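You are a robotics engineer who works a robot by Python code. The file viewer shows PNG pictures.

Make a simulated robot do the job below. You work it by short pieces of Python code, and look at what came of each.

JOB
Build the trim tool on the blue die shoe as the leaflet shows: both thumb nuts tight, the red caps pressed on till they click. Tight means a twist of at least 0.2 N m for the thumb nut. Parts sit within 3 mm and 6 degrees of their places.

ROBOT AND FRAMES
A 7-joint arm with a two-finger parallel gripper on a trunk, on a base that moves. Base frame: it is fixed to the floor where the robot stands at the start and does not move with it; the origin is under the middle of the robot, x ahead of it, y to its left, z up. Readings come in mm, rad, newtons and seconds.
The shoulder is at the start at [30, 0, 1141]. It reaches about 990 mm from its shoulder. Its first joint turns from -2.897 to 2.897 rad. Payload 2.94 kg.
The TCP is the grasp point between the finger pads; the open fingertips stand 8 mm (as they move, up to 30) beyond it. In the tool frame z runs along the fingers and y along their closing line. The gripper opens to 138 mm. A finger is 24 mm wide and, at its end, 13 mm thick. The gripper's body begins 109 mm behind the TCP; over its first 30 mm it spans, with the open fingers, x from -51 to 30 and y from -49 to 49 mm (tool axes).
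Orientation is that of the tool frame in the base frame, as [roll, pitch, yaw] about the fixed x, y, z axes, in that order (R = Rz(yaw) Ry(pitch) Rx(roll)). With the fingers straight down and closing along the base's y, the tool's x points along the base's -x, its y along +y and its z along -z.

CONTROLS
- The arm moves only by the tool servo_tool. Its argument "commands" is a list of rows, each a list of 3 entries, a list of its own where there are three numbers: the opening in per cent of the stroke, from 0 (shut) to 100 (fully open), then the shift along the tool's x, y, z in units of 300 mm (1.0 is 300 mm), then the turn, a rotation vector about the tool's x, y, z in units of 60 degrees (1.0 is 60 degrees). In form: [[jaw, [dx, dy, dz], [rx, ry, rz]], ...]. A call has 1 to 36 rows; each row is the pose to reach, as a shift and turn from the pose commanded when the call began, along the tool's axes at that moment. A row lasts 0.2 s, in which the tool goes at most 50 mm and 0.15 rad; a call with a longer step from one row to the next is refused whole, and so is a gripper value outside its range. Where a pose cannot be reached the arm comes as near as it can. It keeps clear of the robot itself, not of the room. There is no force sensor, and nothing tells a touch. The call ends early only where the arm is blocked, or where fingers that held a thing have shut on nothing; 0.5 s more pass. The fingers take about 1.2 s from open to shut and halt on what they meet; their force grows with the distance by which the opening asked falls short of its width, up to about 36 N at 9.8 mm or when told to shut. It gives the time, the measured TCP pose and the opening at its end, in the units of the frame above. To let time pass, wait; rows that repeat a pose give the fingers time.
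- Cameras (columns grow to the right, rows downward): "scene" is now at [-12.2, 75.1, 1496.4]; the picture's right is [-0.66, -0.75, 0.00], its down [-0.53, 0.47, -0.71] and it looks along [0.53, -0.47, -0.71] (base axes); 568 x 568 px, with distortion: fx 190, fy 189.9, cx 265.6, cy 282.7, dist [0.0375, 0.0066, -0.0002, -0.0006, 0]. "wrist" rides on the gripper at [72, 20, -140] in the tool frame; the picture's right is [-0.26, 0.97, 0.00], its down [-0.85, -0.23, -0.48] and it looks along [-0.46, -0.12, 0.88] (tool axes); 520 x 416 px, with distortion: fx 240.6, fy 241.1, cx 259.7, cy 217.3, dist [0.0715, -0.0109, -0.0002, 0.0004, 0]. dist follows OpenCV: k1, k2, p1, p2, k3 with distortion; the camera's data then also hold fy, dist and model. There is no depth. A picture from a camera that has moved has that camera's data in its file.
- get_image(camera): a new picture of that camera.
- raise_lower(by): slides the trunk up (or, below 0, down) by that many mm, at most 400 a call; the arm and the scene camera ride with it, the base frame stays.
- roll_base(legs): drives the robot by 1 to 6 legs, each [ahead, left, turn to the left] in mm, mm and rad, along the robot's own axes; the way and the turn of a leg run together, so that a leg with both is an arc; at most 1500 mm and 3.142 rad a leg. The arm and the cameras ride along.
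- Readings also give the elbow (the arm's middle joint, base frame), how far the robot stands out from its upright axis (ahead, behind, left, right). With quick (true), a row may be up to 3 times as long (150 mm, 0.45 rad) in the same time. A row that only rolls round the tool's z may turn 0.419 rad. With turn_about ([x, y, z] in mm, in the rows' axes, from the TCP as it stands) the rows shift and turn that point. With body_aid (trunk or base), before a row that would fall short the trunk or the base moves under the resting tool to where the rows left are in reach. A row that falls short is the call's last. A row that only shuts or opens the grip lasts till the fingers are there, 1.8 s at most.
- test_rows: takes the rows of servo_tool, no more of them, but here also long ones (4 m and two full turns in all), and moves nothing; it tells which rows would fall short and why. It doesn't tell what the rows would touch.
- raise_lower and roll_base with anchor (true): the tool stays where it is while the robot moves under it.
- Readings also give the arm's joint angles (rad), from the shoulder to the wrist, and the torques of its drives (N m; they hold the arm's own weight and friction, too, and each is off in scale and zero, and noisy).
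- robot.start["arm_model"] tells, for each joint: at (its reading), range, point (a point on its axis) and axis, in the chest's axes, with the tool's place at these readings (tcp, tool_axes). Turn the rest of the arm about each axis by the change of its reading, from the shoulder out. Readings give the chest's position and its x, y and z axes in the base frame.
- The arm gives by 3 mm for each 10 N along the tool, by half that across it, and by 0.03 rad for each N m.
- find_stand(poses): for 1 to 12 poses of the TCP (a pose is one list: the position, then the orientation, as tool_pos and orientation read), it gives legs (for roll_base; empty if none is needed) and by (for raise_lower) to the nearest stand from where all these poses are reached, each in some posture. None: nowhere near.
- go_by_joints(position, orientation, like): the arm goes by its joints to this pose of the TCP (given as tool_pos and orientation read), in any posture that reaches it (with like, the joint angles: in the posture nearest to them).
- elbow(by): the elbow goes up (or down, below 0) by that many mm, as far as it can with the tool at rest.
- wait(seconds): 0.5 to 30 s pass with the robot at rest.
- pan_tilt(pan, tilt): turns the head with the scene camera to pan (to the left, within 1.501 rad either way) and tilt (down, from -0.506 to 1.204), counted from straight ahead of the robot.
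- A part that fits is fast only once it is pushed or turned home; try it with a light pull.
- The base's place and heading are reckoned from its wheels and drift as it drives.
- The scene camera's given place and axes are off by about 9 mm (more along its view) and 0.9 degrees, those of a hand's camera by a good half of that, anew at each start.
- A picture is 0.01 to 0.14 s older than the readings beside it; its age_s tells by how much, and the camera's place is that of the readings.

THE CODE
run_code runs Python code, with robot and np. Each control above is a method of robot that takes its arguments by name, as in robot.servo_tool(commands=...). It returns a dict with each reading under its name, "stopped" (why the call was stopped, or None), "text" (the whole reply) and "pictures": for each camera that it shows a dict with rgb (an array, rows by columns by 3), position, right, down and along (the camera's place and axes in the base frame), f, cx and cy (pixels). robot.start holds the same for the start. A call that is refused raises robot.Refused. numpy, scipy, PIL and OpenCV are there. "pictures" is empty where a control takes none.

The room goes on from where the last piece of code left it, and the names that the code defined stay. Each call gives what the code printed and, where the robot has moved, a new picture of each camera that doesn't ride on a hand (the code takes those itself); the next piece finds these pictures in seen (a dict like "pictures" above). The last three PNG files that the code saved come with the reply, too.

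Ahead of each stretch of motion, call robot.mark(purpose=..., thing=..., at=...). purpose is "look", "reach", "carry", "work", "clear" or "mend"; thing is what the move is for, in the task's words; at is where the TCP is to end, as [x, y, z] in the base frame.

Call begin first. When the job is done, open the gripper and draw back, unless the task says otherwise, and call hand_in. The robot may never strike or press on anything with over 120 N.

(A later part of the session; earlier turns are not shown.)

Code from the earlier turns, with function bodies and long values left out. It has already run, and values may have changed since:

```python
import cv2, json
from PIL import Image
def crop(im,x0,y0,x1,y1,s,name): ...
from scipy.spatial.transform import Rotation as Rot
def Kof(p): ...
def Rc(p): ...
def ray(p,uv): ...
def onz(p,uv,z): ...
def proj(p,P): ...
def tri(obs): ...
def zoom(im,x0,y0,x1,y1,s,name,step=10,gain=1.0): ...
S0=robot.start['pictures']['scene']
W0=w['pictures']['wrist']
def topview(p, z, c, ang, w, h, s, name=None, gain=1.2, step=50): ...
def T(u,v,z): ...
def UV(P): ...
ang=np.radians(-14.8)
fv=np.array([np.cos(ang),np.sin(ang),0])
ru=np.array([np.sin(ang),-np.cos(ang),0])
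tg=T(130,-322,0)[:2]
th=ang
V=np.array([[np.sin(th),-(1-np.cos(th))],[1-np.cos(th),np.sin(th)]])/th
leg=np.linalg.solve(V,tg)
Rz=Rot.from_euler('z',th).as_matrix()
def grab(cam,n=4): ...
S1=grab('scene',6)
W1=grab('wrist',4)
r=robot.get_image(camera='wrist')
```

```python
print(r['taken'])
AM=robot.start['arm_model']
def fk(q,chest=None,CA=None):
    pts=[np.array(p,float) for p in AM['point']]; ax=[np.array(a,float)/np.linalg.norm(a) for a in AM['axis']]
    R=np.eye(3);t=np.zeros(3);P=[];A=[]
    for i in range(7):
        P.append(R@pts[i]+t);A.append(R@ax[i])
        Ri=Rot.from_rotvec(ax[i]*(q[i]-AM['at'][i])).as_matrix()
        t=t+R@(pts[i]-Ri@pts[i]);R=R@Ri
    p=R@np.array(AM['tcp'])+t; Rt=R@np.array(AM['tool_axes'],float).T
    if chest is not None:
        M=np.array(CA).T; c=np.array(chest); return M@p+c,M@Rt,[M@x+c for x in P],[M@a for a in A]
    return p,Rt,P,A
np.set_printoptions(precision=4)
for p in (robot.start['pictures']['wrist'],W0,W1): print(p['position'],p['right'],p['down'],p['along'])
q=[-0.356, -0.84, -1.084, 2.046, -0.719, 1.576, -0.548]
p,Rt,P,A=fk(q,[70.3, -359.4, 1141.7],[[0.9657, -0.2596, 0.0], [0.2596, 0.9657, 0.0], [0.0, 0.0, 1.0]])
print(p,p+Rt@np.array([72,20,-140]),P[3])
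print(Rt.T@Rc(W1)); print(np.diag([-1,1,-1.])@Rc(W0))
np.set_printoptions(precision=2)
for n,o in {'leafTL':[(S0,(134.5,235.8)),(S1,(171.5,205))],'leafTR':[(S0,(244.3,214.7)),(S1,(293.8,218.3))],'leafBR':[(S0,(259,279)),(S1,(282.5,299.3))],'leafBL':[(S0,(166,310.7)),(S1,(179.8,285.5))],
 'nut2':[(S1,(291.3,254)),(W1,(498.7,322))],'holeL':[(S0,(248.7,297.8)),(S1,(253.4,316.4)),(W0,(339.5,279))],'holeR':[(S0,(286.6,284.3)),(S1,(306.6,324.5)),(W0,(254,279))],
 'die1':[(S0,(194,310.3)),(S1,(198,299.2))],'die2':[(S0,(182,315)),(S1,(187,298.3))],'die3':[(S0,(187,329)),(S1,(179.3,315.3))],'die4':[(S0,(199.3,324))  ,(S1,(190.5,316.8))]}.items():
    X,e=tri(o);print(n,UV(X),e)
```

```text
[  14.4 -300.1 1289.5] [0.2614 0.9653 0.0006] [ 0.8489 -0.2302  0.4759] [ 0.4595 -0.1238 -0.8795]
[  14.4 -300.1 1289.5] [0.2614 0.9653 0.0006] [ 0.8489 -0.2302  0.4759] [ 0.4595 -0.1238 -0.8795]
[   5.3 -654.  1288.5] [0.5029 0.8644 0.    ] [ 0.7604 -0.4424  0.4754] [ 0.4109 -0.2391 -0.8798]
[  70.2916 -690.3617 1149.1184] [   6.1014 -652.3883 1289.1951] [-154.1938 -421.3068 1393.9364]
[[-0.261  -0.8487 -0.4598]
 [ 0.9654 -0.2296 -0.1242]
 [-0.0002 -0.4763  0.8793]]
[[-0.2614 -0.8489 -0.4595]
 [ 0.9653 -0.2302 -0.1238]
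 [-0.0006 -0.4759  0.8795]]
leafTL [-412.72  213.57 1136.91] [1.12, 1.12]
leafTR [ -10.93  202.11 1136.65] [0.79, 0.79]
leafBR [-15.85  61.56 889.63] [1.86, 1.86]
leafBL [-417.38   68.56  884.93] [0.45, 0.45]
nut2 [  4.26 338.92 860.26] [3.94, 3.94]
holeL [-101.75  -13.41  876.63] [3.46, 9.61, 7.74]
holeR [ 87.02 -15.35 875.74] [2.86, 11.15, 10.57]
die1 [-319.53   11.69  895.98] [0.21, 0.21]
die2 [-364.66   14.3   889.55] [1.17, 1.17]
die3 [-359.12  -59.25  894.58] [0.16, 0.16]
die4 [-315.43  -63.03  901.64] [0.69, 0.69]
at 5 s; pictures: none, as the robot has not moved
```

```python
from scipy.spatial.transform import Slerp
def ORI(psi,pitch=0,roll=0): return Rot.from_euler('z',ang+np.radians(psi)).as_matrix()@np.diag([1,-1,-1.])@Rot.from_euler('y',-np.radians(pitch)).as_matrix()@Rot.from_euler('x',np.radians(roll)).as_matrix()
def PSI(R):
    M=Rot.from_euler('z',-ang).as_matrix()@R@np.diag([1,-1,-1.]); e=Rot.from_matrix(M).as_euler('ZYX',degrees=True); return np.array([e[0]%360,e[1],e[2]])
ST={'p':np.array([70.0,-690.3,1149.2]),'R':Rt.copy(),'jaw':138.,'psi':PSI(Rt)}
LOG=[]; PICS={}
def state6():
    return np.r_[UV(ST['p']),ST['psi']]
def plan(wps,v=200,w=35,blend=40,ease=(0.5,0.6),jaw=None,jspan=(0,1)):
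    # wps: (u,v,z,psi,pitch,roll); returns sampled 6-vectors and openings
    Q=[state6()]+[np.r_[np.array(x,float),np.zeros(6-len(x))] for x in wps]
    def cost(a,b): 
        d=b-a; return max(np.linalg.norm(d[:3])/v,np.linalg.norm(d[3:])/w,1e-6)
    D=[Q[0]]
    for i in range(1,len(Q)-1):
        a,b,c=Q[i-1],Q[i],Q[i+1]; bl=blend[i-1] if hasattr(blend,'__len__') else blend
        fa=min(.5 if i>1 else .9,bl/max(np.linalg.norm((b-a)[:3]),1e-6)); fc=min(.5 if i<len(Q)-2 else .9,bl/max(np.linalg.norm((c-b)[:3]),1e-6))
        s=b+(a-b)*fa; e=b+(c-b)*fc
        for t in np.linspace(0,1,15): D.append((1-t)**2*s+2*t*(1-t)*b+t*t*e)
    D.append(Q[-1]); D=np.array(D)
    cs=np.r_[0,np.cumsum([cost(a,b) for a,b in zip(D[:-1],D[1:])])]; L=cs[-1]
    e0,e1=ease; Tt=L+(e0+e1)/2
    if Tt<e0+e1: k=np.sqrt(L/((e0+e1)/2)); e0*=k;e1*=k;Tt=e0+e1
    n=max(1,int(np.ceil(Tt/0.2))); tt=np.linspace(0,Tt,2001)
    sp=np.minimum(1,np.minimum(tt/max(e0,1e-6),(Tt-tt)/max(e1,1e-6))); S=np.r_[0,np.cumsum((sp[1:]+sp[:-1])/2)]; S=S/S[-1]*L
    s=np.interp(np.arange(1,n+1)/n*Tt,tt,S)
    X=np.stack([np.interp(s,cs,D[:,k]) for k in range(6)],1)
    j0=ST['jaw']; j1=j0 if jaw is None else jaw
    J=j0+(j1-j0)*np.clip((s/L-jspan[0])/(jspan[1]-jspan[0]),0,1)
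    if abs(j1-j0)>0:   # steps of at least 4 mm
        m=max(1,int(abs(j1-j0)//4)); J=j0+(j1-j0)*np.ceil((J-j0)/(j1-j0)*m-1e-9)/m
    return X,J
def rows_of(X,J):
    rows=[]
    for x,j in zip(X,J):
        p=T(*x[:3]);R=ORI(*x[3:])
        rows.append([float(np.clip(j/138*100,0,100)),list(map(float,ST['R'].T@(p-ST['p'])/300)),list(map(float,Rot.from_matrix(ST['R'].T@R).as_rotvec()/np.radians(60)))])
    return rows
def meas(r): 
    R=Rot.from_euler('xyz',r['orientation']).as_matrix(); return np.r_[UV(r['tool_pos']),PSI(R)]
def report(r):
    p,R,P,A=fk(r['joint angles'],r['chest position'],r['chest axes'])
    print('t',r['time_s'],'stopped',r['stopped'],'jaw',r['gripper_width'],'\n cmd ',state6(),'\n meas',meas(r),'\n fk  ',np.r_[UV(p),PSI(R)],'\n q',r['joint angles'],'tau',r['joint torques'],'\n chest',r['chest position'],'elbow',UV(r['elbow']))
def run(X,J,quiet=False,**kw):
    global LAST
    for i in range(0,len(X),36):
        x,j=X[i:i+36],J[i:i+36]
        r=robot.servo_tool(commands=rows_of(x,j),**kw); LAST=r
        ST.update(p=T(*x[-1][:3]),R=ORI(*x[-1][3:]),jaw=float(j[-1]),psi=np.array(x[-1][3:]))
        LOG.append((state6(),{k:v for k,v in r.items() if k!='pictures'}))
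        if r['stopped']:
            print('STOPPED',r['text']); break
    if not quiet: report(r)
    return r
def go(wps,quiet=False,**kw):
    X,J=plan(wps,**kw); return run(X,J,quiet)
def test(wps,**kw):
    X,J=plan(wps,**kw); k=int(np.ceil(len(X)/36)); idx=list(range(len(X)-1,-1,-k))[::-1]
    r=robot.test_rows(commands=rows_of(X[idx],J[idx])); print(len(X),r['text']); return r
def mark(purpose,thing,q): robot.mark(purpose=purpose,thing=thing,at=[round(float(x),1) for x in T(*q[:3])])
def snap(name,s=2.4,show=True,n=4):
    p=grab('wrist',n); p['cmd']=state6(); p['r']={k:v for k,v in LAST.items() if k!='pictures'}; PICS[name]=p
    if show: zoom(p['rgb'],0,0,520,416,s,'w_%s.png'%name,40,1.3)
    return p
print(state6())
test([(235,-130,1085,190),(0,-40,1065,195,8),(-200,40,1060,195,22),(-343,-5,970,180),(-343,-5,870,180)])
mark('reach','die insert',(-343,-5,870))
r=go([(235,-130,1085,190)]); print(r['pictures'].keys()); snap('a1');
```

```text
[ 445.43 -240.18 1149.2   179.74   -0.06   -0.  ]
28 would fall short: row 18, 20, 21, 22, 23, 24, 25, 26, 27, 28 (row 18: the arm would meet the robot's body; short by 10.0 mm and 0.017 rad; another posture of the arm reaches the last pose; with body_aid the robot looks for a place from which the rows are in reach)
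t 7.3 stopped None jaw 138.0 
 cmd  [ 235. -130. 1085.  190.    0.    0.] 
 meas [ 234.06 -130.75 1084.3   190.01   -0.11    0.21] 
 fk   [ 234.59 -129.59 1084.64  190.04   -0.08    0.21] 
 q [-0.461, -0.689, -0.67, 2.492, -0.433, 1.253, -0.124] tau [0.06, 2.89, 2.8, -6.79, 0.08, 0.1, 0.06] 
 chest [70.4, -359.4, 1141.9] elbow [ 236.79 -473.42 1434.4 ]
dict_keys([])
at 7 s; pictures: scene, w_a1.png
```

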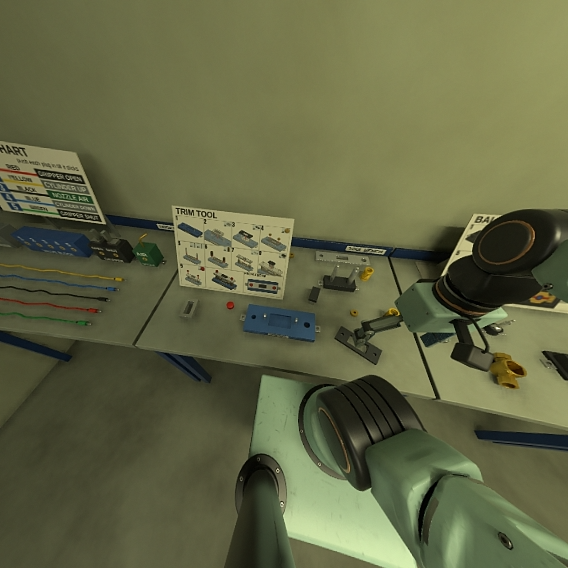

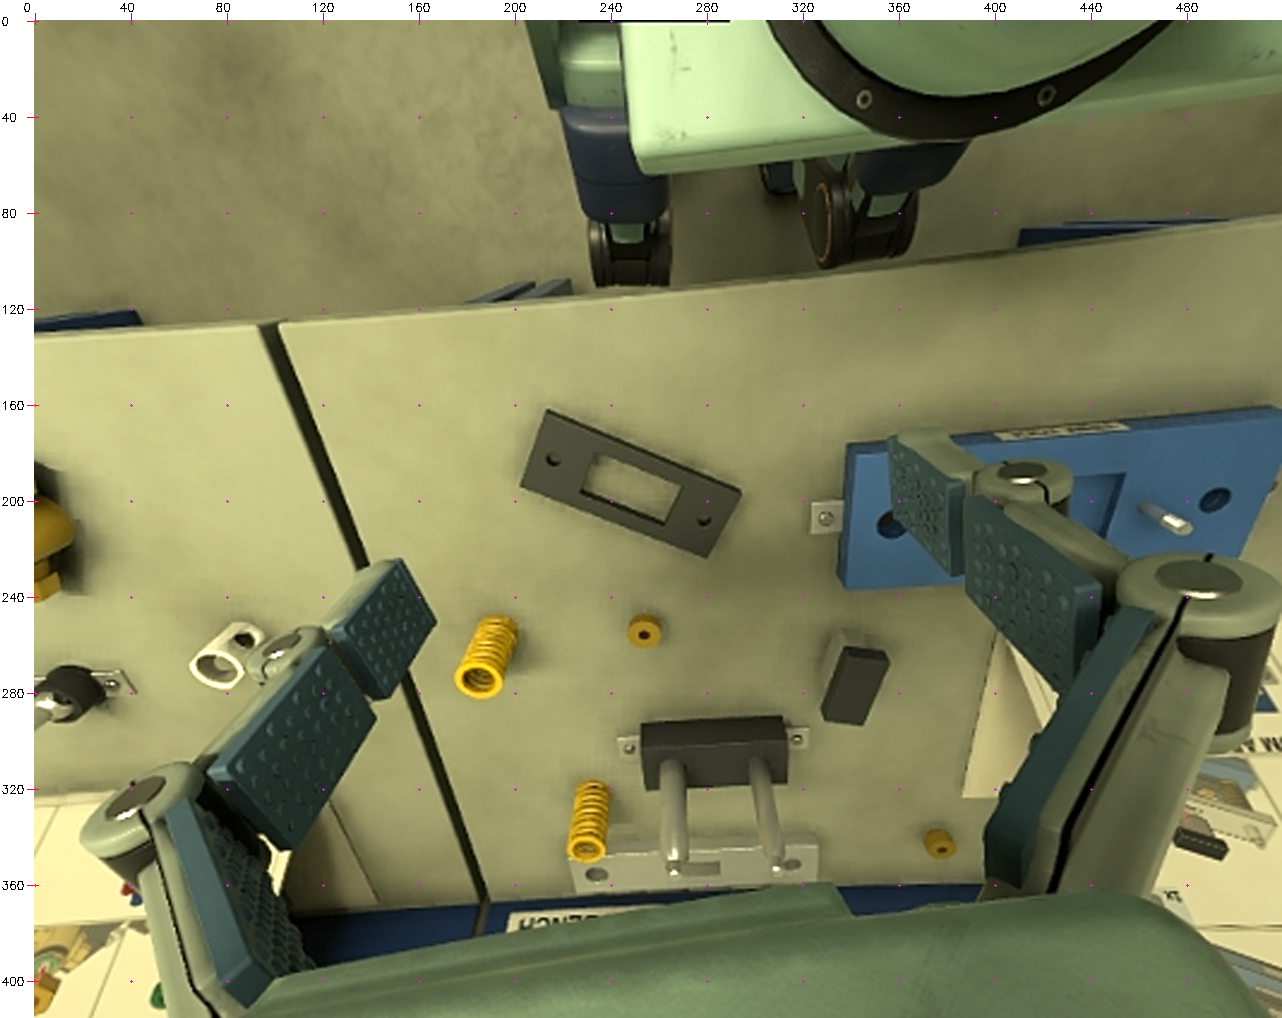

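```python
def test(wps,**kw):
    X,J=plan(wps,**kw); k=int(np.ceil(len(X)/36)); idx=list(range(len(X)-1,-1,-k))[::-1]
    r=robot.test_rows(commands=rows_of(X[idx],J[idx])); 
    import re
    m=re.search(r'\(row (\d+)',r['text'])
    print(len(X),r['text'],X[idx][int(m.group(1))-1] if m else ''); return r
test([(0,-40,1065,195,8),(-200,40,1060,195,22)])
test([(0,-40,1020,195),(-200,0,980,195),(-343,-5,970,180),(-343,-5,870,180)])
test([(0,-40,980,195),(-200,0,940,195),(-343,-5,930,180),(-343,-5,870,180)])
test([(0,-20,1065,205,8),(-130,60,1060,225,22),(-343,-5,950,180),(-343,-5,870,180)])
test([(0,-20,1000,270),(0,-10,880,270)])
test([(0,-20,1000,90),(0,-10,880,90)])
test([(-100,-10,1050,270),(-100,-10,950,270)])
test([(-100,-10,1050,180),(-100,-10,950,180)])
test([(255,365,1050,270),(255,365,865,270)])
test([(100,340,1050,270),(10,340,865,270)]);
```

```text
15 every row is in reach 
21 every row is in reach 
20 would fall short: row 5 (row 5: joint 4 at its end (1 is at the shoulder); short by 29.0 mm and 0.017 rad; another posture of the arm reaches the last pose; with body_aid the robot looks for a place from which the rows are in reach) [ 110.22  -82.21 1029.25  192.65    0.      0.  ]
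22 every row is in reach 
17 every row is in reach 
20 every row is in reach 
17 every row is in reach 
14 every row is in reach 
20 every row is in reach 
20 every row is in reach
at 7 s; pictures: scene
```

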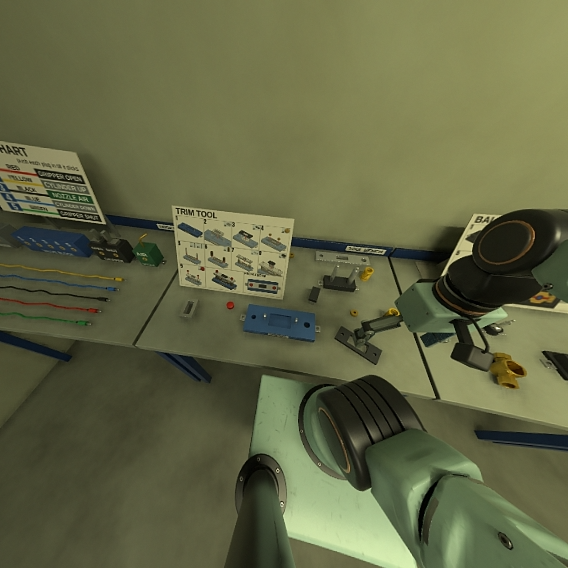

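```python
t=test([(0,-25,1055,195,8),(-195,25,1065,198,24),(-343,-5,960,180),(-343,-5,870,180)])
if 'every' in t['text']:
    r=go([(0,-25,1055,195,8)]); snap('a2');
    t=test([(-195,25,1065,198,24),(-343,-5,960,180),(-343,-5,870,180)])
    if 'every' in t['text']:
        r=go([(-195,25,1065,198,24)]); p=snap('a3',show=False)
        Image.fromarray(cv2.resize(p['rgb'][::-1,::-1],None,fx=3,fy=3,interpolation=cv2.INTER_CUBIC)).save('leaf.png')
```

```text
21 would fall short: row 14, 15, 16, 17, 18, 19, 20, 21 (row 14: joint 1 at its end (1 is at the shoulder); short by 36.0 mm and 0.087 rad; another posture of the arm reaches the last pose; with body_aid the robot looks for a place from which the rows are in reach) [-235.11   16.87 1036.55  193.12   17.5     0.  ]
at 7 s; pictures: scene
```

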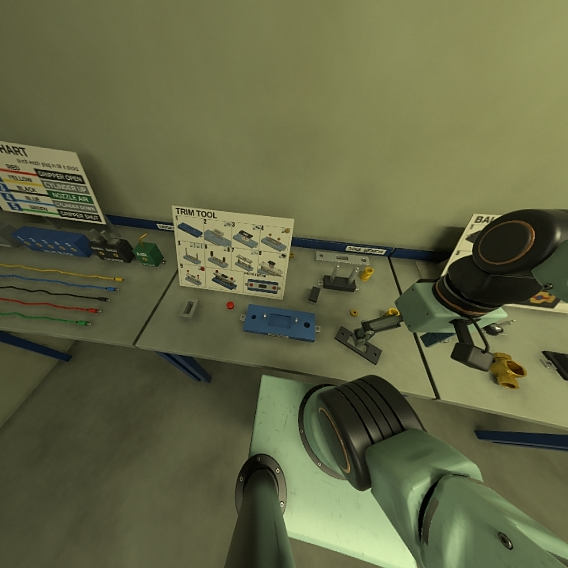

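```python
from scipy.optimize import least_squares
RNG=np.array(AM['range'])
def ik(x,q0,q3=0.):
    x=np.r_[np.array(x,float),np.zeros(6-len(x))]; pt=T(*x[:3]);Rt=ORI(*x[3:])
    def f(q):
        p,R,_,_=fk(q,LAST['chest position'],LAST['chest axes']); return np.r_[(p-pt)/100,Rot.from_matrix(Rt.T@R).as_rotvec()*3,0.1*(q[2]-q3)]
    s=least_squares(f,np.clip(q0,RNG[:,0]+1e-3,RNG[:,1]-1e-3),bounds=(RNG[:,0],RNG[:,1])); return s.x,np.linalg.norm(s.fun[:6])
q0=np.array(LAST['joint angles'])
for x in [(0,-5,1020,195,0),(-130,50,1050,222,20),(-343,-5,960,180),(-343,-5,870,180),(0,0,900,270),(0,0,900,90),(270,-35,870,240),(255,365,865,270),(10,340,865,270)]:
    q,e=ik(x,[-0.4,0.3,0,2,0,1,0]); print(x,q,round(e,4))
q,e=ik((0,-5,1020,195,0),[-0.4,0.3,0,2,0,1,0])
for t in np.linspace(0,1,6):
    p,R,P,_=fk(q0+(q-q0)*t,LAST['chest position'],LAST['chest axes']); print(UV(p),PSI(R),UV(P[3]))
print(UV(S1['position']))
```

```text
(0, -5, 1020, 195, 0) [-0.41 -0.   -0.    2.31 -0.    0.83  0.15] 0.0
(-130, 50, 1050, 222, 20) [-0.62  0.03  0.    2.23  0.08  0.54 -0.18] 0.0
(-343, -5, 960, 180) [-1.02  0.65  0.    1.54 -0.    0.95  1.02] 0.0
(-343, -5, 870, 180) [-1.02  0.8   0.    1.57 -0.    0.77  1.02] 0.0
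(0, 0, 900, 270) [-0.41  0.31  0.    2.4  -0.    0.44 -1.17] 0.0
(0, 0, 900, 90) [-0.41  0.31 -0.    2.4  -0.    0.44  1.97] 0.0
(270, -35, 870, 240) [ 0.5   0.36 -0.    2.48  0.    0.3  -1.56] 0.0
(255, 365, 865, 270) [ 0.19  1.15  0.    0.88 -0.    1.12 -1.76] 0.0
(10, 340, 865, 270) [-0.18  1.05  0.    1.08 -0.    1.02 -1.39] 0.0
[ 234.59 -129.59 1084.64] [190.04  -0.08   0.21] [ 236.4  -471.8  1436.87]
[ 204.17  -91.52 1091.8 ] [190.39   0.84   2.91] [ 212.07 -434.31 1463.94]
[ 163.88  -56.86 1088.42] [191.42   1.44   4.3 ] [ 186.9  -393.83 1484.14]
[ 115.16  -28.9  1074.31] [192.76   1.57   4.28] [ 161.52 -351.3  1497.22]
[  59.84  -10.79 1050.67] [194.05   1.13   2.83] [ 136.48 -307.64 1503.15]
[   0.   -5. 1020.] [195.  -0.   0.] [ 112.3  -263.8  1502.02]
[ -21.58 -322.72 1484.7 ]
at 7 s; pictures: none, as the robot has not moved
```

```python
def byjoints(x,like):
    global LAST
    x=np.r_[np.array(x,float),np.zeros(6-len(x))]
    r=robot.go_by_joints(position=list(map(float,T(*x[:3]))),orientation=list(map(float,Rot.from_matrix(ORI(*x[3:])).as_euler('xyz'))),like=list(map(float,like))); LAST=r
    ST.update(p=T(*x[:3]),R=ORI(*x[3:]),psi=x[3:].copy()); LOG.append((state6(),{k:v for k,v in r.items() if k!='pictures'})); report(r); return r
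byjoints((0,-5,1020,195,0),q); snap('a2',3);
t=test([(-150,45,1030,215,20),(-343,-5,960,180),(-343,-5,870,180)])
```

```text
t 9.5 stopped None jaw 138.0 
 cmd  [   0.   -5. 1020.  195.    0.    0.] 
 meas [   0.94   -5.13 1020.2   195.06   -0.17   -0.09] 
 fk   [  -0.57   -4.77 1020.44  195.03   -0.07    0.  ] 
 q [-0.457, 0.0, -0.042, 2.307, 0.0, 0.836, 0.148] tau [0.89, -12.48, 0.67, -5.75, 0.14, 0.02, 0.07] 
 chest [70.1, -359.4, 1142.1] elbow [ 109.75 -265.47 1499.9 ]
15 every row is in reach
at 10 s; pictures: scene, w_a2.png
```

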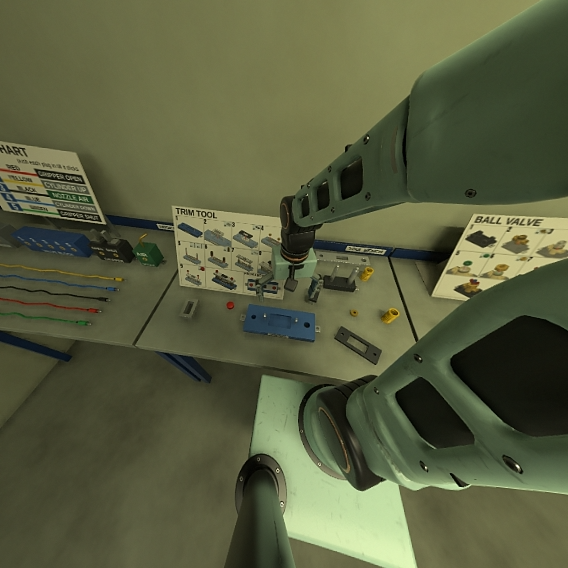

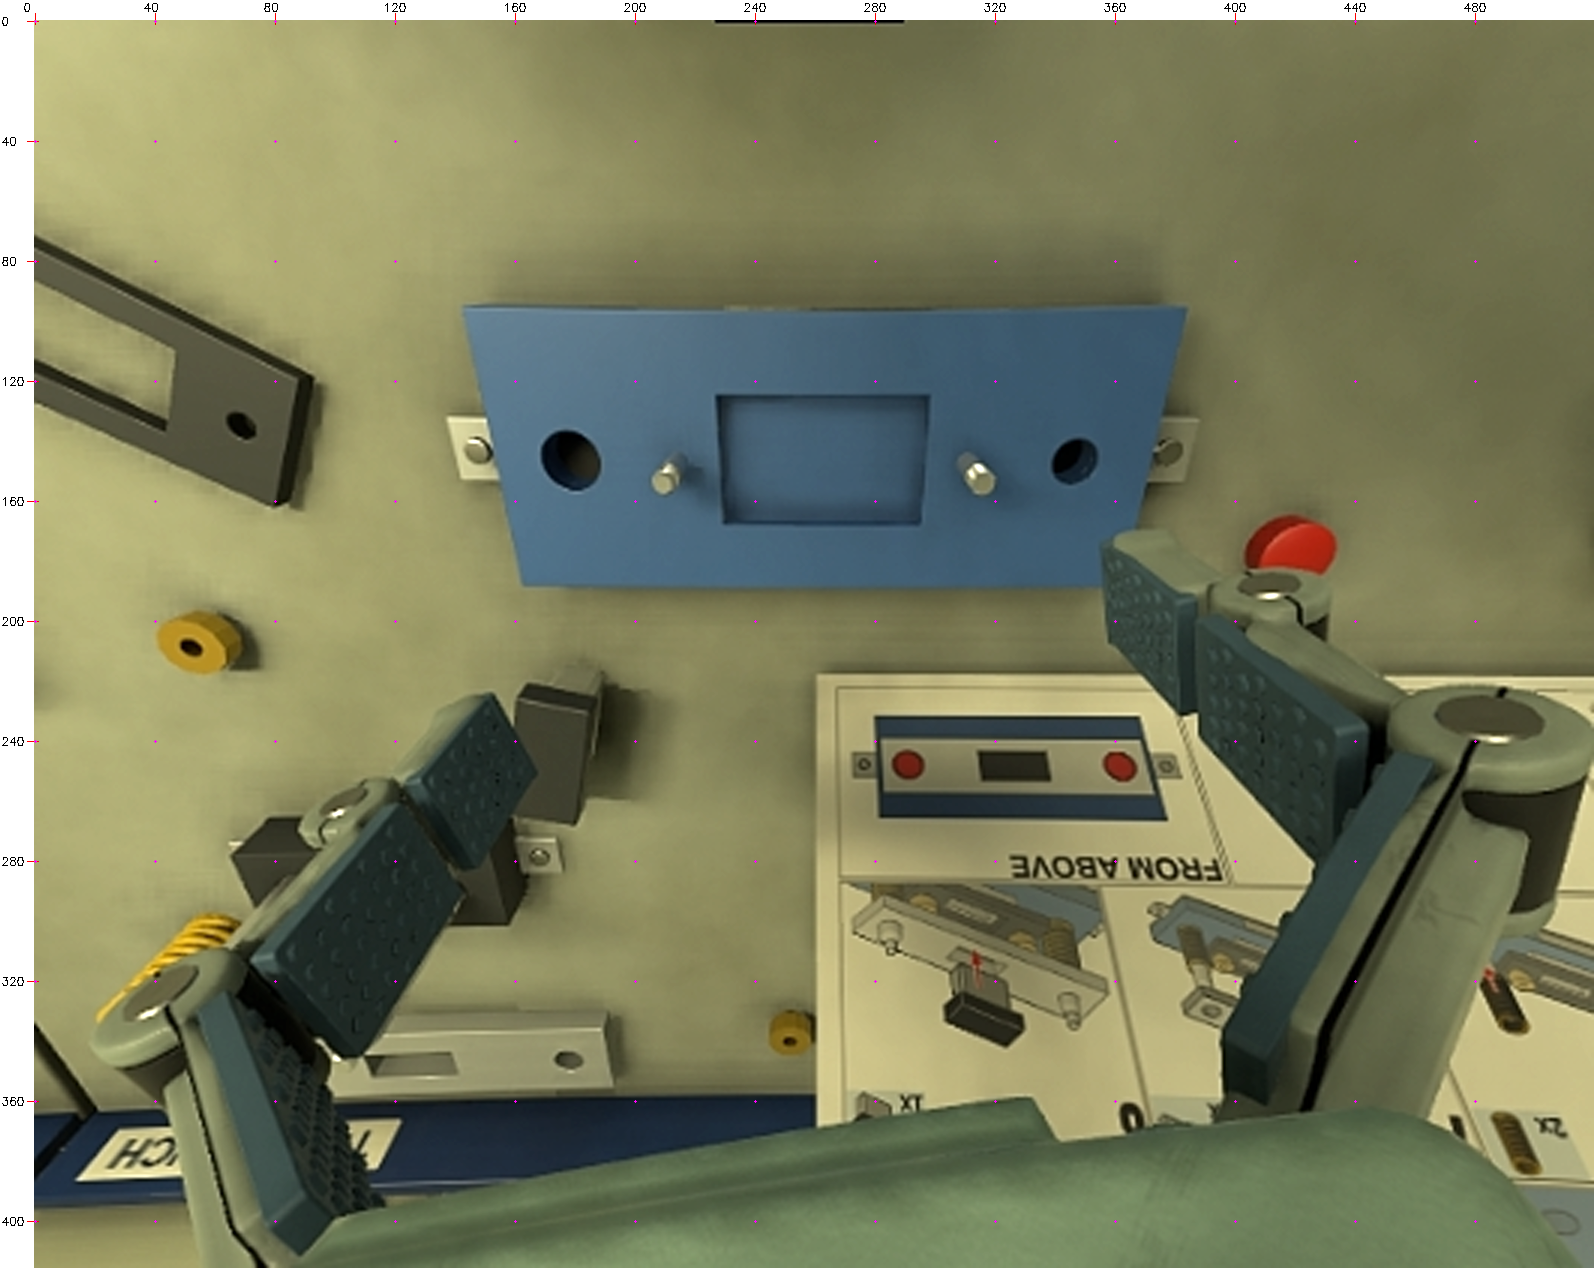

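```python
wp=(-180,40,1045,205,24)
t=test([wp,(-343,-5,960,180),(-343,-5,870,180)])
if 'every' not in t['text']: wp=(-150,45,1030,215,20)
r=go([wp]); p=snap('a3',show=False)
Image.fromarray(cv2.resize(p['rgb'][::-1,::-1],None,fx=3,fy=3,interpolation=cv2.INTER_CUBIC)).save('leaf.png')
t=test([(-343,-5,960,180),(-343,-5,870,180)])
```

```text
15 every row is in reach 
t 12.8 stopped None jaw 138.0 
 cmd  [-180.   40. 1045.  205.   24.    0.] 
 meas [-179.57   40.37 1044.9   205.15   24.12    0.09] 
 fk   [-179.83   40.75 1045.38  205.     24.09    0.09] 
 q [-0.328, 0.093, 0.534, 2.208, -0.45, 0.506, 0.768] tau [0.72, -14.4, 1.02, -6.17, -0.12, -0.58, 0.05] 
 chest [70.3, -359.4, 1142.1] elbow [  86.5  -242.45 1497.7 ]
10 every row is in reach
at 13 s; pictures: scene, leaf.png
```

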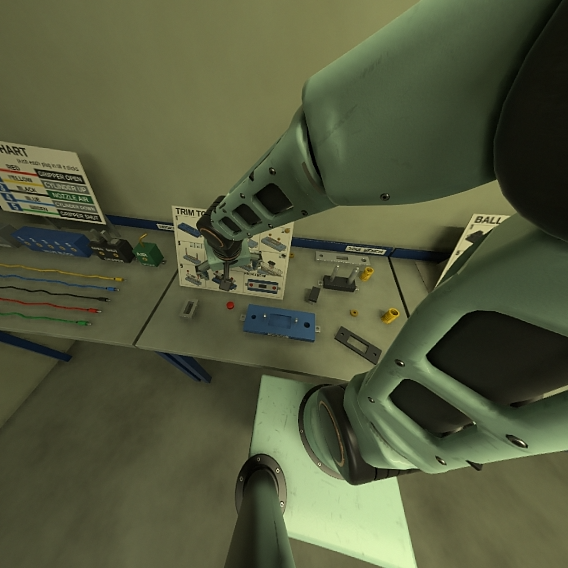

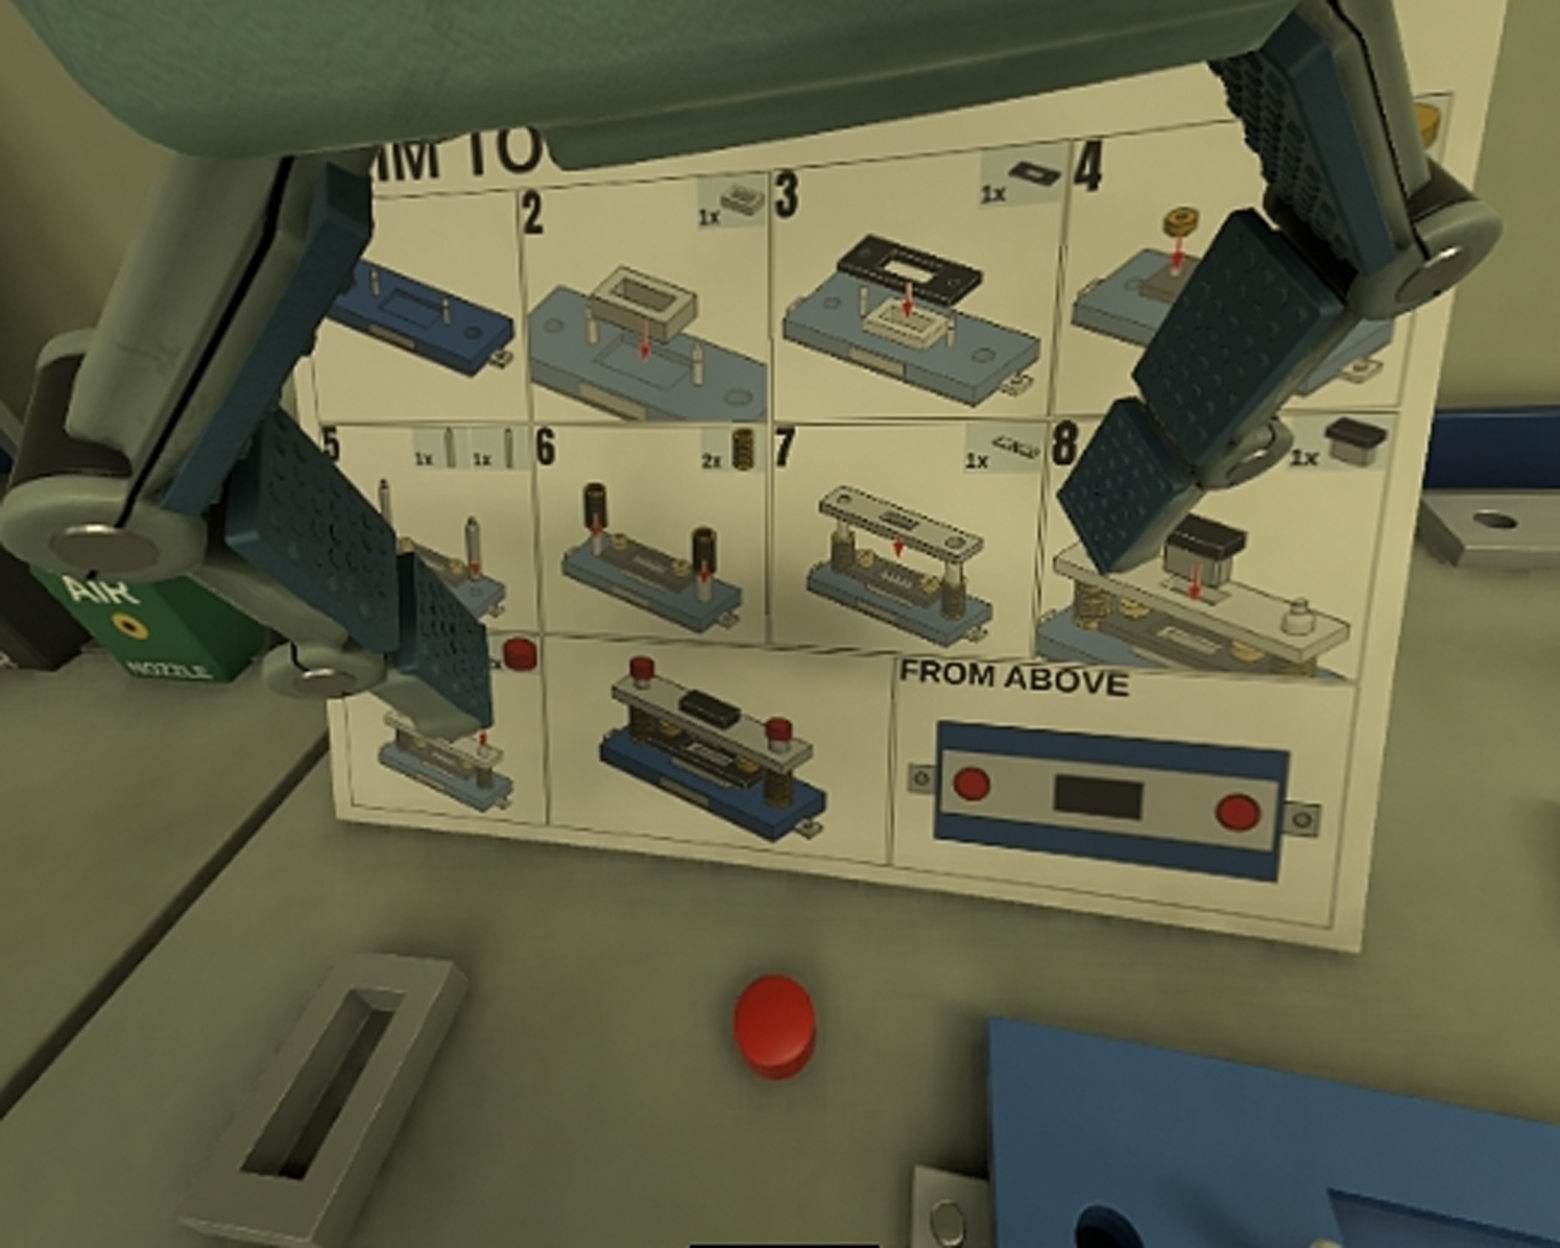

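```python
# work in bench axes: X=(u,v,z), right-handed
MB=np.array([ru,fv,[0,0,1.]])
RCT0=Rot.from_matrix(np.array([[-0.2612,-0.8488,-0.4597],[0.9653,-0.2299,-0.1240],[0,-0.4761,0.8794]])).as_matrix(); PCT0=np.array([72,20,-140.])
for k,p in PICS.items():
    R=Rot.from_euler('xyz',p['r']['orientation']).as_matrix(); print(k,R.T@(p['position']-p['r']['tool_pos']),np.degrees(Rot.from_matrix(RCT0.T@R.T@Rc(p)).as_rotvec()))
INTR={k:W0[k] for k in ('f','fy','cx','cy','dist')}
def toolpose(x,d=None):
    p=np.array(x[:3],float);R=MB@ORI(*x[3:])
    if d is not None: p=p+d[:3]; R=Rot.from_rotvec(np.radians(d[3:])).as_matrix()@R
    return p,R
def camof(x,ext,d=None,rgb=None):
    p,R=toolpose(x,d) if x is not None else (np.zeros(3),np.eye(3))
    Rc_=R@RCT0@Rot.from_rotvec(np.radians(ext[3:6])).as_matrix()
    c=dict(INTR,position=p+R@(PCT0+ext[:3]),right=Rc_[:,0],down=Rc_[:,1],along=Rc_[:,2],rgb=rgb); return c
zoom(PICS['a2']['rgb'],130,80,440,200,5,'z1.png',10,1.3)
zoom(PICS['a1']['rgb'],320,150,520,380,5,'z2.png',10,1.3)
zoom(PICS['a3']['rgb'],0,0,480,160,3.3,'z3.png',20,1.5)
```

```text
a1 [  71.65   18.9  -140.53] [-0.07 -0.04  0.02]
a2 [  73.23   20.56 -139.95] [-0.01 -0.07  0.02]
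a3 [  71.98   20.32 -140.52] [-0.04 -0.13  0.02]
at 13 s; pictures: z1.png, z2.png, z3.png
```

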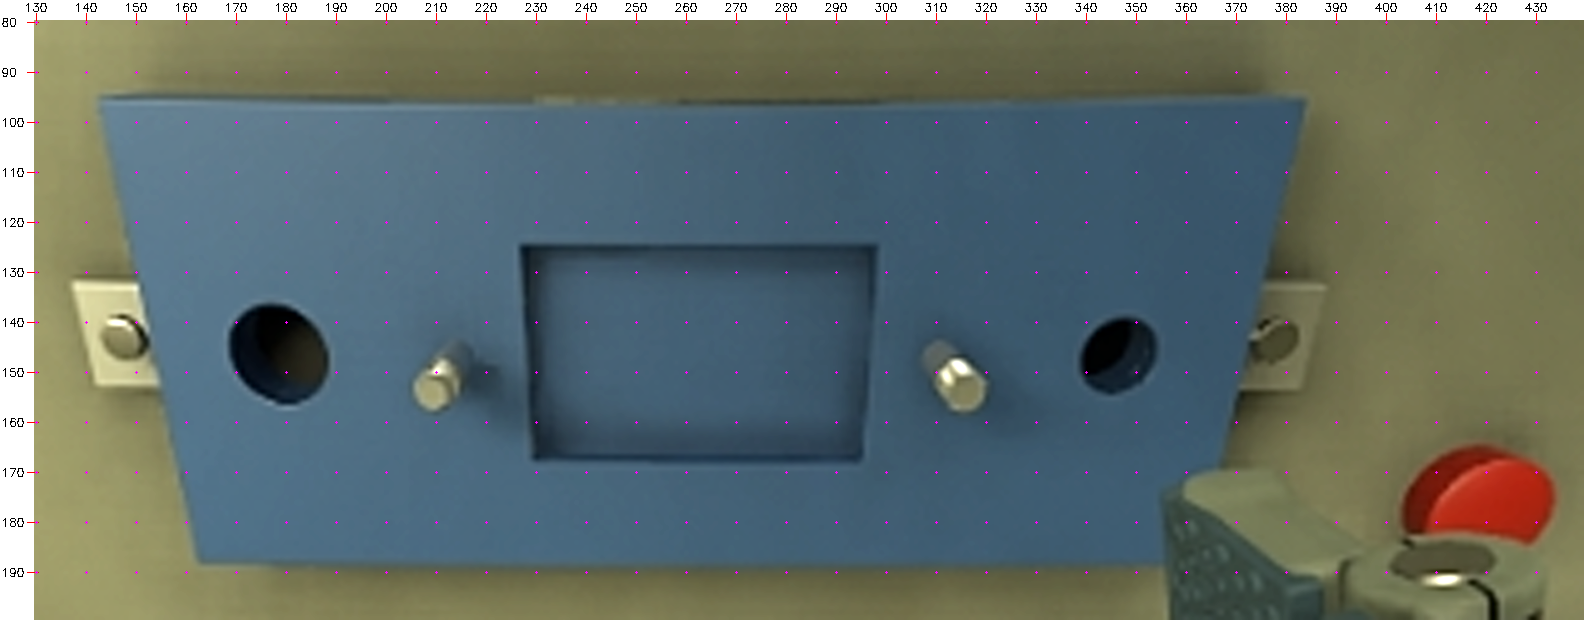

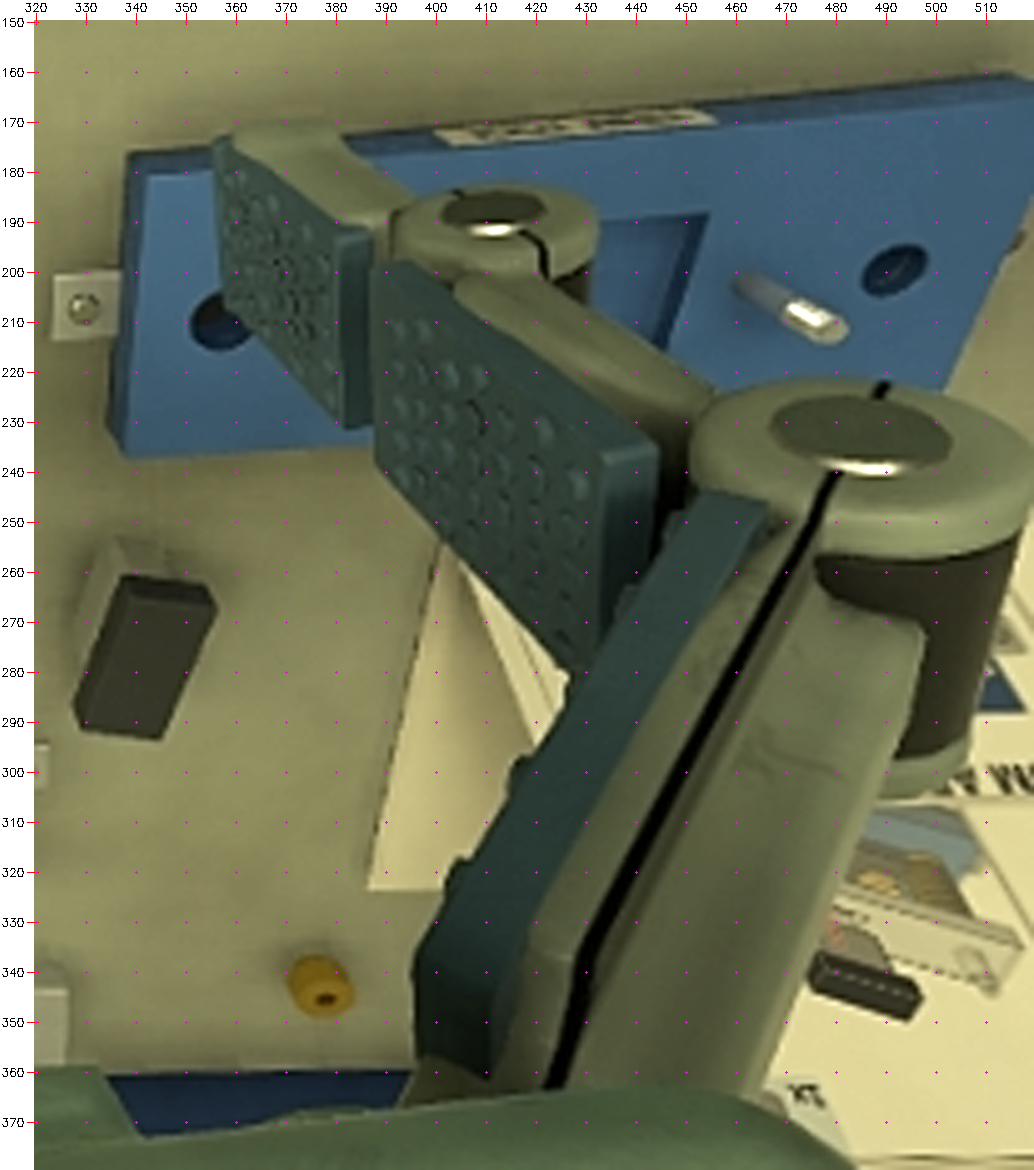

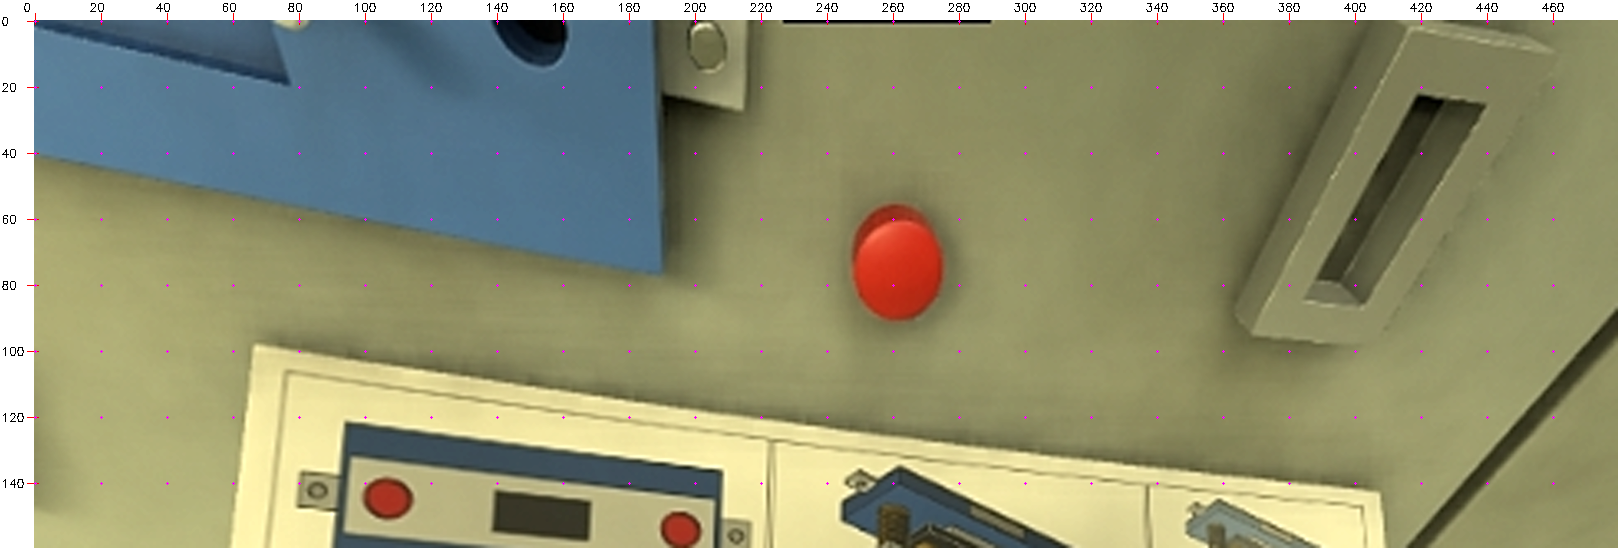

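```python
def bestpose(p):
    r=p['r']; a=meas(r); pf,Rf,_,_=fk(r['joint angles'],r['chest position'],r['chest axes']); b=np.r_[UV(pf),PSI(Rf)]
    R=Rot.from_matrix(Rc(p)@RCT0.T).as_matrix(); c=np.r_[UV(p['position']-R@PCT0),PSI(R)]
    L=np.array([a,b,c]); L[:,3]=(L[:,3]-p['cmd'][3]+180)%360-180+p['cmd'][3]
    return L.mean(0)
PAR={}; PRI={}
def par(n,v,s=None):
    PAR[n]=np.array(v,float).ravel(); PRI[n]=(PAR[n].copy(),np.ones(len(PAR[n]))*(np.array(s,float) if s is not None else 1e3))
par('ext',np.zeros(6),[4,4,4,.45,.45,.45])
def addview(k):
    PICS[k]['x']=bestpose(PICS[k]); par('d_'+k,np.zeros(6),[.45,.45,.45,.08,.08,.08])
def cam(k,P=None):
    P=P or PAR
    if k.startswith('T:'): return camof(None,P['ext'],rgb=PICS[k[2:]]['rgb'])
    return camof(PICS[k]['x'],P['ext'],P['d_'+k],PICS[k]['rgb'])
for k in PICS: addview(k)
PICS['W1']=dict(W1,cmd=np.array([445.43,-240.18,1149.2,179.74,-0.06,0])); PICS['W1']['x']=np.array([445.7,-240.3,1148.8,179.8,0,0]); par('d_W1',np.zeros(6),[.7,.7,.7,.1,.1,.1])
def loc(pose,pts):
    c,s=np.cos(np.radians(pose[3])),np.sin(np.radians(pose[3])); R=np.array([[c,-s,0],[s,c,0],[0,0,1]])
    if len(pose)>4: R=R@Rot.from_rotvec(np.radians([pose[4],pose[5],0])).as_matrix()
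    return np.array(pts,float)@R.T+pose[:3]
par('shoe',[0,0,862,0]); par('sdim',[125,50,40,25,97,57])
def sh(ix,sx,iy=None,sy=0,z=0): return lambda P: loc(P['shoe'],[sx*P['sdim'][ix],0 if iy is None else sy*P['sdim'][iy],z])
OBS=[]
def ob(k,f,uv,s=.5,tag=''): OBS.append((k,f,np.array(uv,float),s,tag))
def free(n,obs,s=.5):
    X,e=tri([(cam(k),uv) for k,uv in obs]); par(n,X)
    for k,uv in obs: ob(k,lambda P,n=n:P[n],uv,s,n)
ob('a2',sh(0,1,1,-1),(142.4,95.3));ob('a2',sh(0,-1,1,-1),(384.2,95.3));ob('a2',sh(0,1,1,1),(162.4,188.3))
ob('a2',sh(2,1,3,-1),(226.6,124.4));ob('a2',sh(2,-1,3,-1),(298.4,124.4));ob('a2',sh(2,1,3,1),(229.1,167.8));ob('a2',sh(2,-1,3,1),(295.3,168))
ob('a2',sh(4,1),(178.6,146.4));ob('a2',sh(4,-1),(346.5,146.7))
ob('a1',sh(0,1,1,-1),(342,180.6));ob('a1',sh(0,1,1,1),(337.7,237.2));ob('a1',sh(2,-1,3,-1),(454.8,187.9));ob('a1',sh(4,-1),(491.7,199.6))
ob('a3',sh(0,-1,1,1),(190.2,76.8));ob('a3',sh(2,-1,3,1),(77.3,19.3))
free('nut2top',[('a1',(378,345.3)),('a2',(251.5,339.8)),('W1',(498.8,322))])
free('nut1top',[('a1',(253.8,255.6)),('a2',(52,208.8))])
free('stripL',[('a1',(278.7,208)),('a2',(68.8,134.5))])
free('leafBR',[('a2',(260.4,217.6)),('a3',(66.4,97.8))])
free('lf1',[('a2',(291,247.7)),('a3',(107,144.5))]);free('lf2',[('a2',(361.6,248.3)),('a3',(195.6,153.8))])
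free('scrL',[('a2',(378,143.6)),('a3',(203.6,8))]);free('scrR',[('a2',(147,143.3)),('a1',(329.8,207.4))])
par('fing',[69,8,12],[.7,1.5,.5])
for sx,sy,uv in [(1,1,(355.3,174.3)),(-1,1,(357.4,207)),(1,-1,(152.7,224.3)),(-1,-1,(167.3,250.5))]:
    ob('T:a2',lambda P,sx=sx,sy=sy:np.array([sx*P['fing'][2],sy*P['fing'][0],P['fing'][1]]),uv,1.0,'fing')
EDG=[]
def resid(P,names,obs,edg):
    C={}; out=[]
    for k,f,uv,s,_ in obs:
        if k not in C: C[k]=cam(k,P)
        out.append((proj(C[k],f(P))[0]-uv)/s)
    for e in edg:
        k=e['k']
        if k not in C: C[k]=cam(k,P)
        if e['ok'].any(): out.append((((proj(C[k],e['f'](P))-e['uv'])*e['n']).sum(1))[e['ok']]/e['s'])
    for n in names: out.append((P[n]-PRI[n][0])/PRI[n][1])
    return np.concatenate(out)
def solve(names=None,obs=None,edg=None,show=True):
    names=names or list(PAR); obs=OBS if obs is None else obs; edg=EDG if edg is None else edg
    ix=np.cumsum([0]+[len(PAR[n]) for n in names])
    def un(x): return {**PAR,**{n:x[ix[i]:ix[i+1]] for i,n in enumerate(names)}}
    x0=np.concatenate([PAR[n] for n in names])
    s=least_squares(lambda x:resid(un(x0+x),names,obs,edg),x0*0,loss='soft_l1',f_scale=1.5,diff_step=None)
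    PAR.update(un(x0+s.x)); sd=np.sqrt(np.diag(np.linalg.pinv(s.jac.T@s.jac)))
    if show:
        print('rms',np.sqrt(np.mean(s.fun**2)).round(3))
        for i,n in enumerate(names):
            if show is True or n in show: print(' ',n,PAR[n],'+-',sd[ix[i]:ix[i+1]])
solve()
for k,f,uv,s,t in OBS:
    e=proj(cam(k),f(PAR))[0]-uv
    if np.abs(e).max()>0.6: print(k,t,uv,e)
for z in (860,865,870): print([onz(cam('a3'),uv,z) for uv in [(418.5,22),(439.7,25),(403,85.5),(385,84)]])
```

```text
rms 0.264
  ext [ 1.92  4.92  0.54  0.13 -0.11  0.01] +- [1.03 0.66 1.52 0.29 0.14 0.13]
  d_a1 [ 0.16  0.03 -0.04 -0.01 -0.02 -0.01] +- [0.44 0.43 0.43 0.07 0.07 0.07]
  d_a2 [-0.34  0.   -0.02 -0.    0.01 -0.  ] +- [0.41 0.39 0.41 0.07 0.07 0.07]
  d_a3 [ 0.17 -0.06  0.01 -0.01 -0.01 -0.  ] +- [0.44 0.43 0.43 0.08 0.08 0.08]
  d_W1 [-0.03  0.06  0.12  0.03  0.02 -0.  ] +- [0.68 0.69 0.68 0.09 0.09 0.09]
  shoe [ -7.44 -23.39 880.88  -0.25] +- [0.64 1.3  2.05 0.16]
  sdim [122.08  49.71  38.82  23.69  94.33  57.  ] +- [   0.44    0.31    0.28    0.24    0.47 1000.  ]
  nut2top [ 11.61 320.36 874.34] +- [1.33 3.45 3.24]
  nut1top [259.29  56.9  874.66] +- [1.29 1.8  2.39]
  stripL [209.13 -32.38 869.48] +- [1.05 1.53 2.27]
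  leafBR [ -4.93  76.65 863.15] +- [0.97 1.78 2.8 ]
  lf1 [-44.48  99.34 902.84] +- [0.8  1.8  2.57]
  lf2 [-134.29   99.36  903.13] +- [0.84 1.97 2.71]
  scrL [-141.86  -22.65  867.24] +- [0.81 1.44 2.74]
  scrR [126.56 -24.55 868.29] +- [0.87 1.47 2.32]
  fing [69.29  7.35 11.76] +- [0.61 1.38 0.32]
[array([-344.16,  -43.13,  860.  ]), array([-367.34,  -43.96,  860.  ]), array([-369.07,   10.53,  860.  ]), array([-346.29,   11.63,  860.  ])]
[array([-340.72,  -43.84,  865.  ]), array([-363.48,  -44.65,  865.  ]), array([-365.19,    8.87,  865.  ]), array([-342.8 ,    9.96,  865.  ])]
[array([-337.27,  -44.54,  870.  ]), array([-359.62,  -45.34,  870.  ]), array([-361.3 ,    7.22,  870.  ]), array([-339.32,    8.28,  870.  ])]
at 13 s; pictures: none, as the robot has not moved
```

```python
r=go([(-339,-22,950,182)],jaw=80); snap('a4',3);
```

```text
t 14.8 stopped None jaw 79.5 
 cmd  [-339.  -22.  950.  182.    0.    0.] 
 meas [-339.17  -21.45  950.1   181.93   -0.06    0.15] 
 fk   [-338.23  -21.7   950.34  181.96   -0.01    0.14] 
 q [-0.689, 0.695, 0.508, 1.597, -0.393, 0.955, 1.29] tau [0.35, -26.66, 3.46, -5.47, 0.16, 0.02, 0.06] 
 chest [70.3, -359.3, 1142.1] elbow [ -47.46 -108.11 1398.5 ]
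at 15 s; pictures: scene, w_a4.png
```

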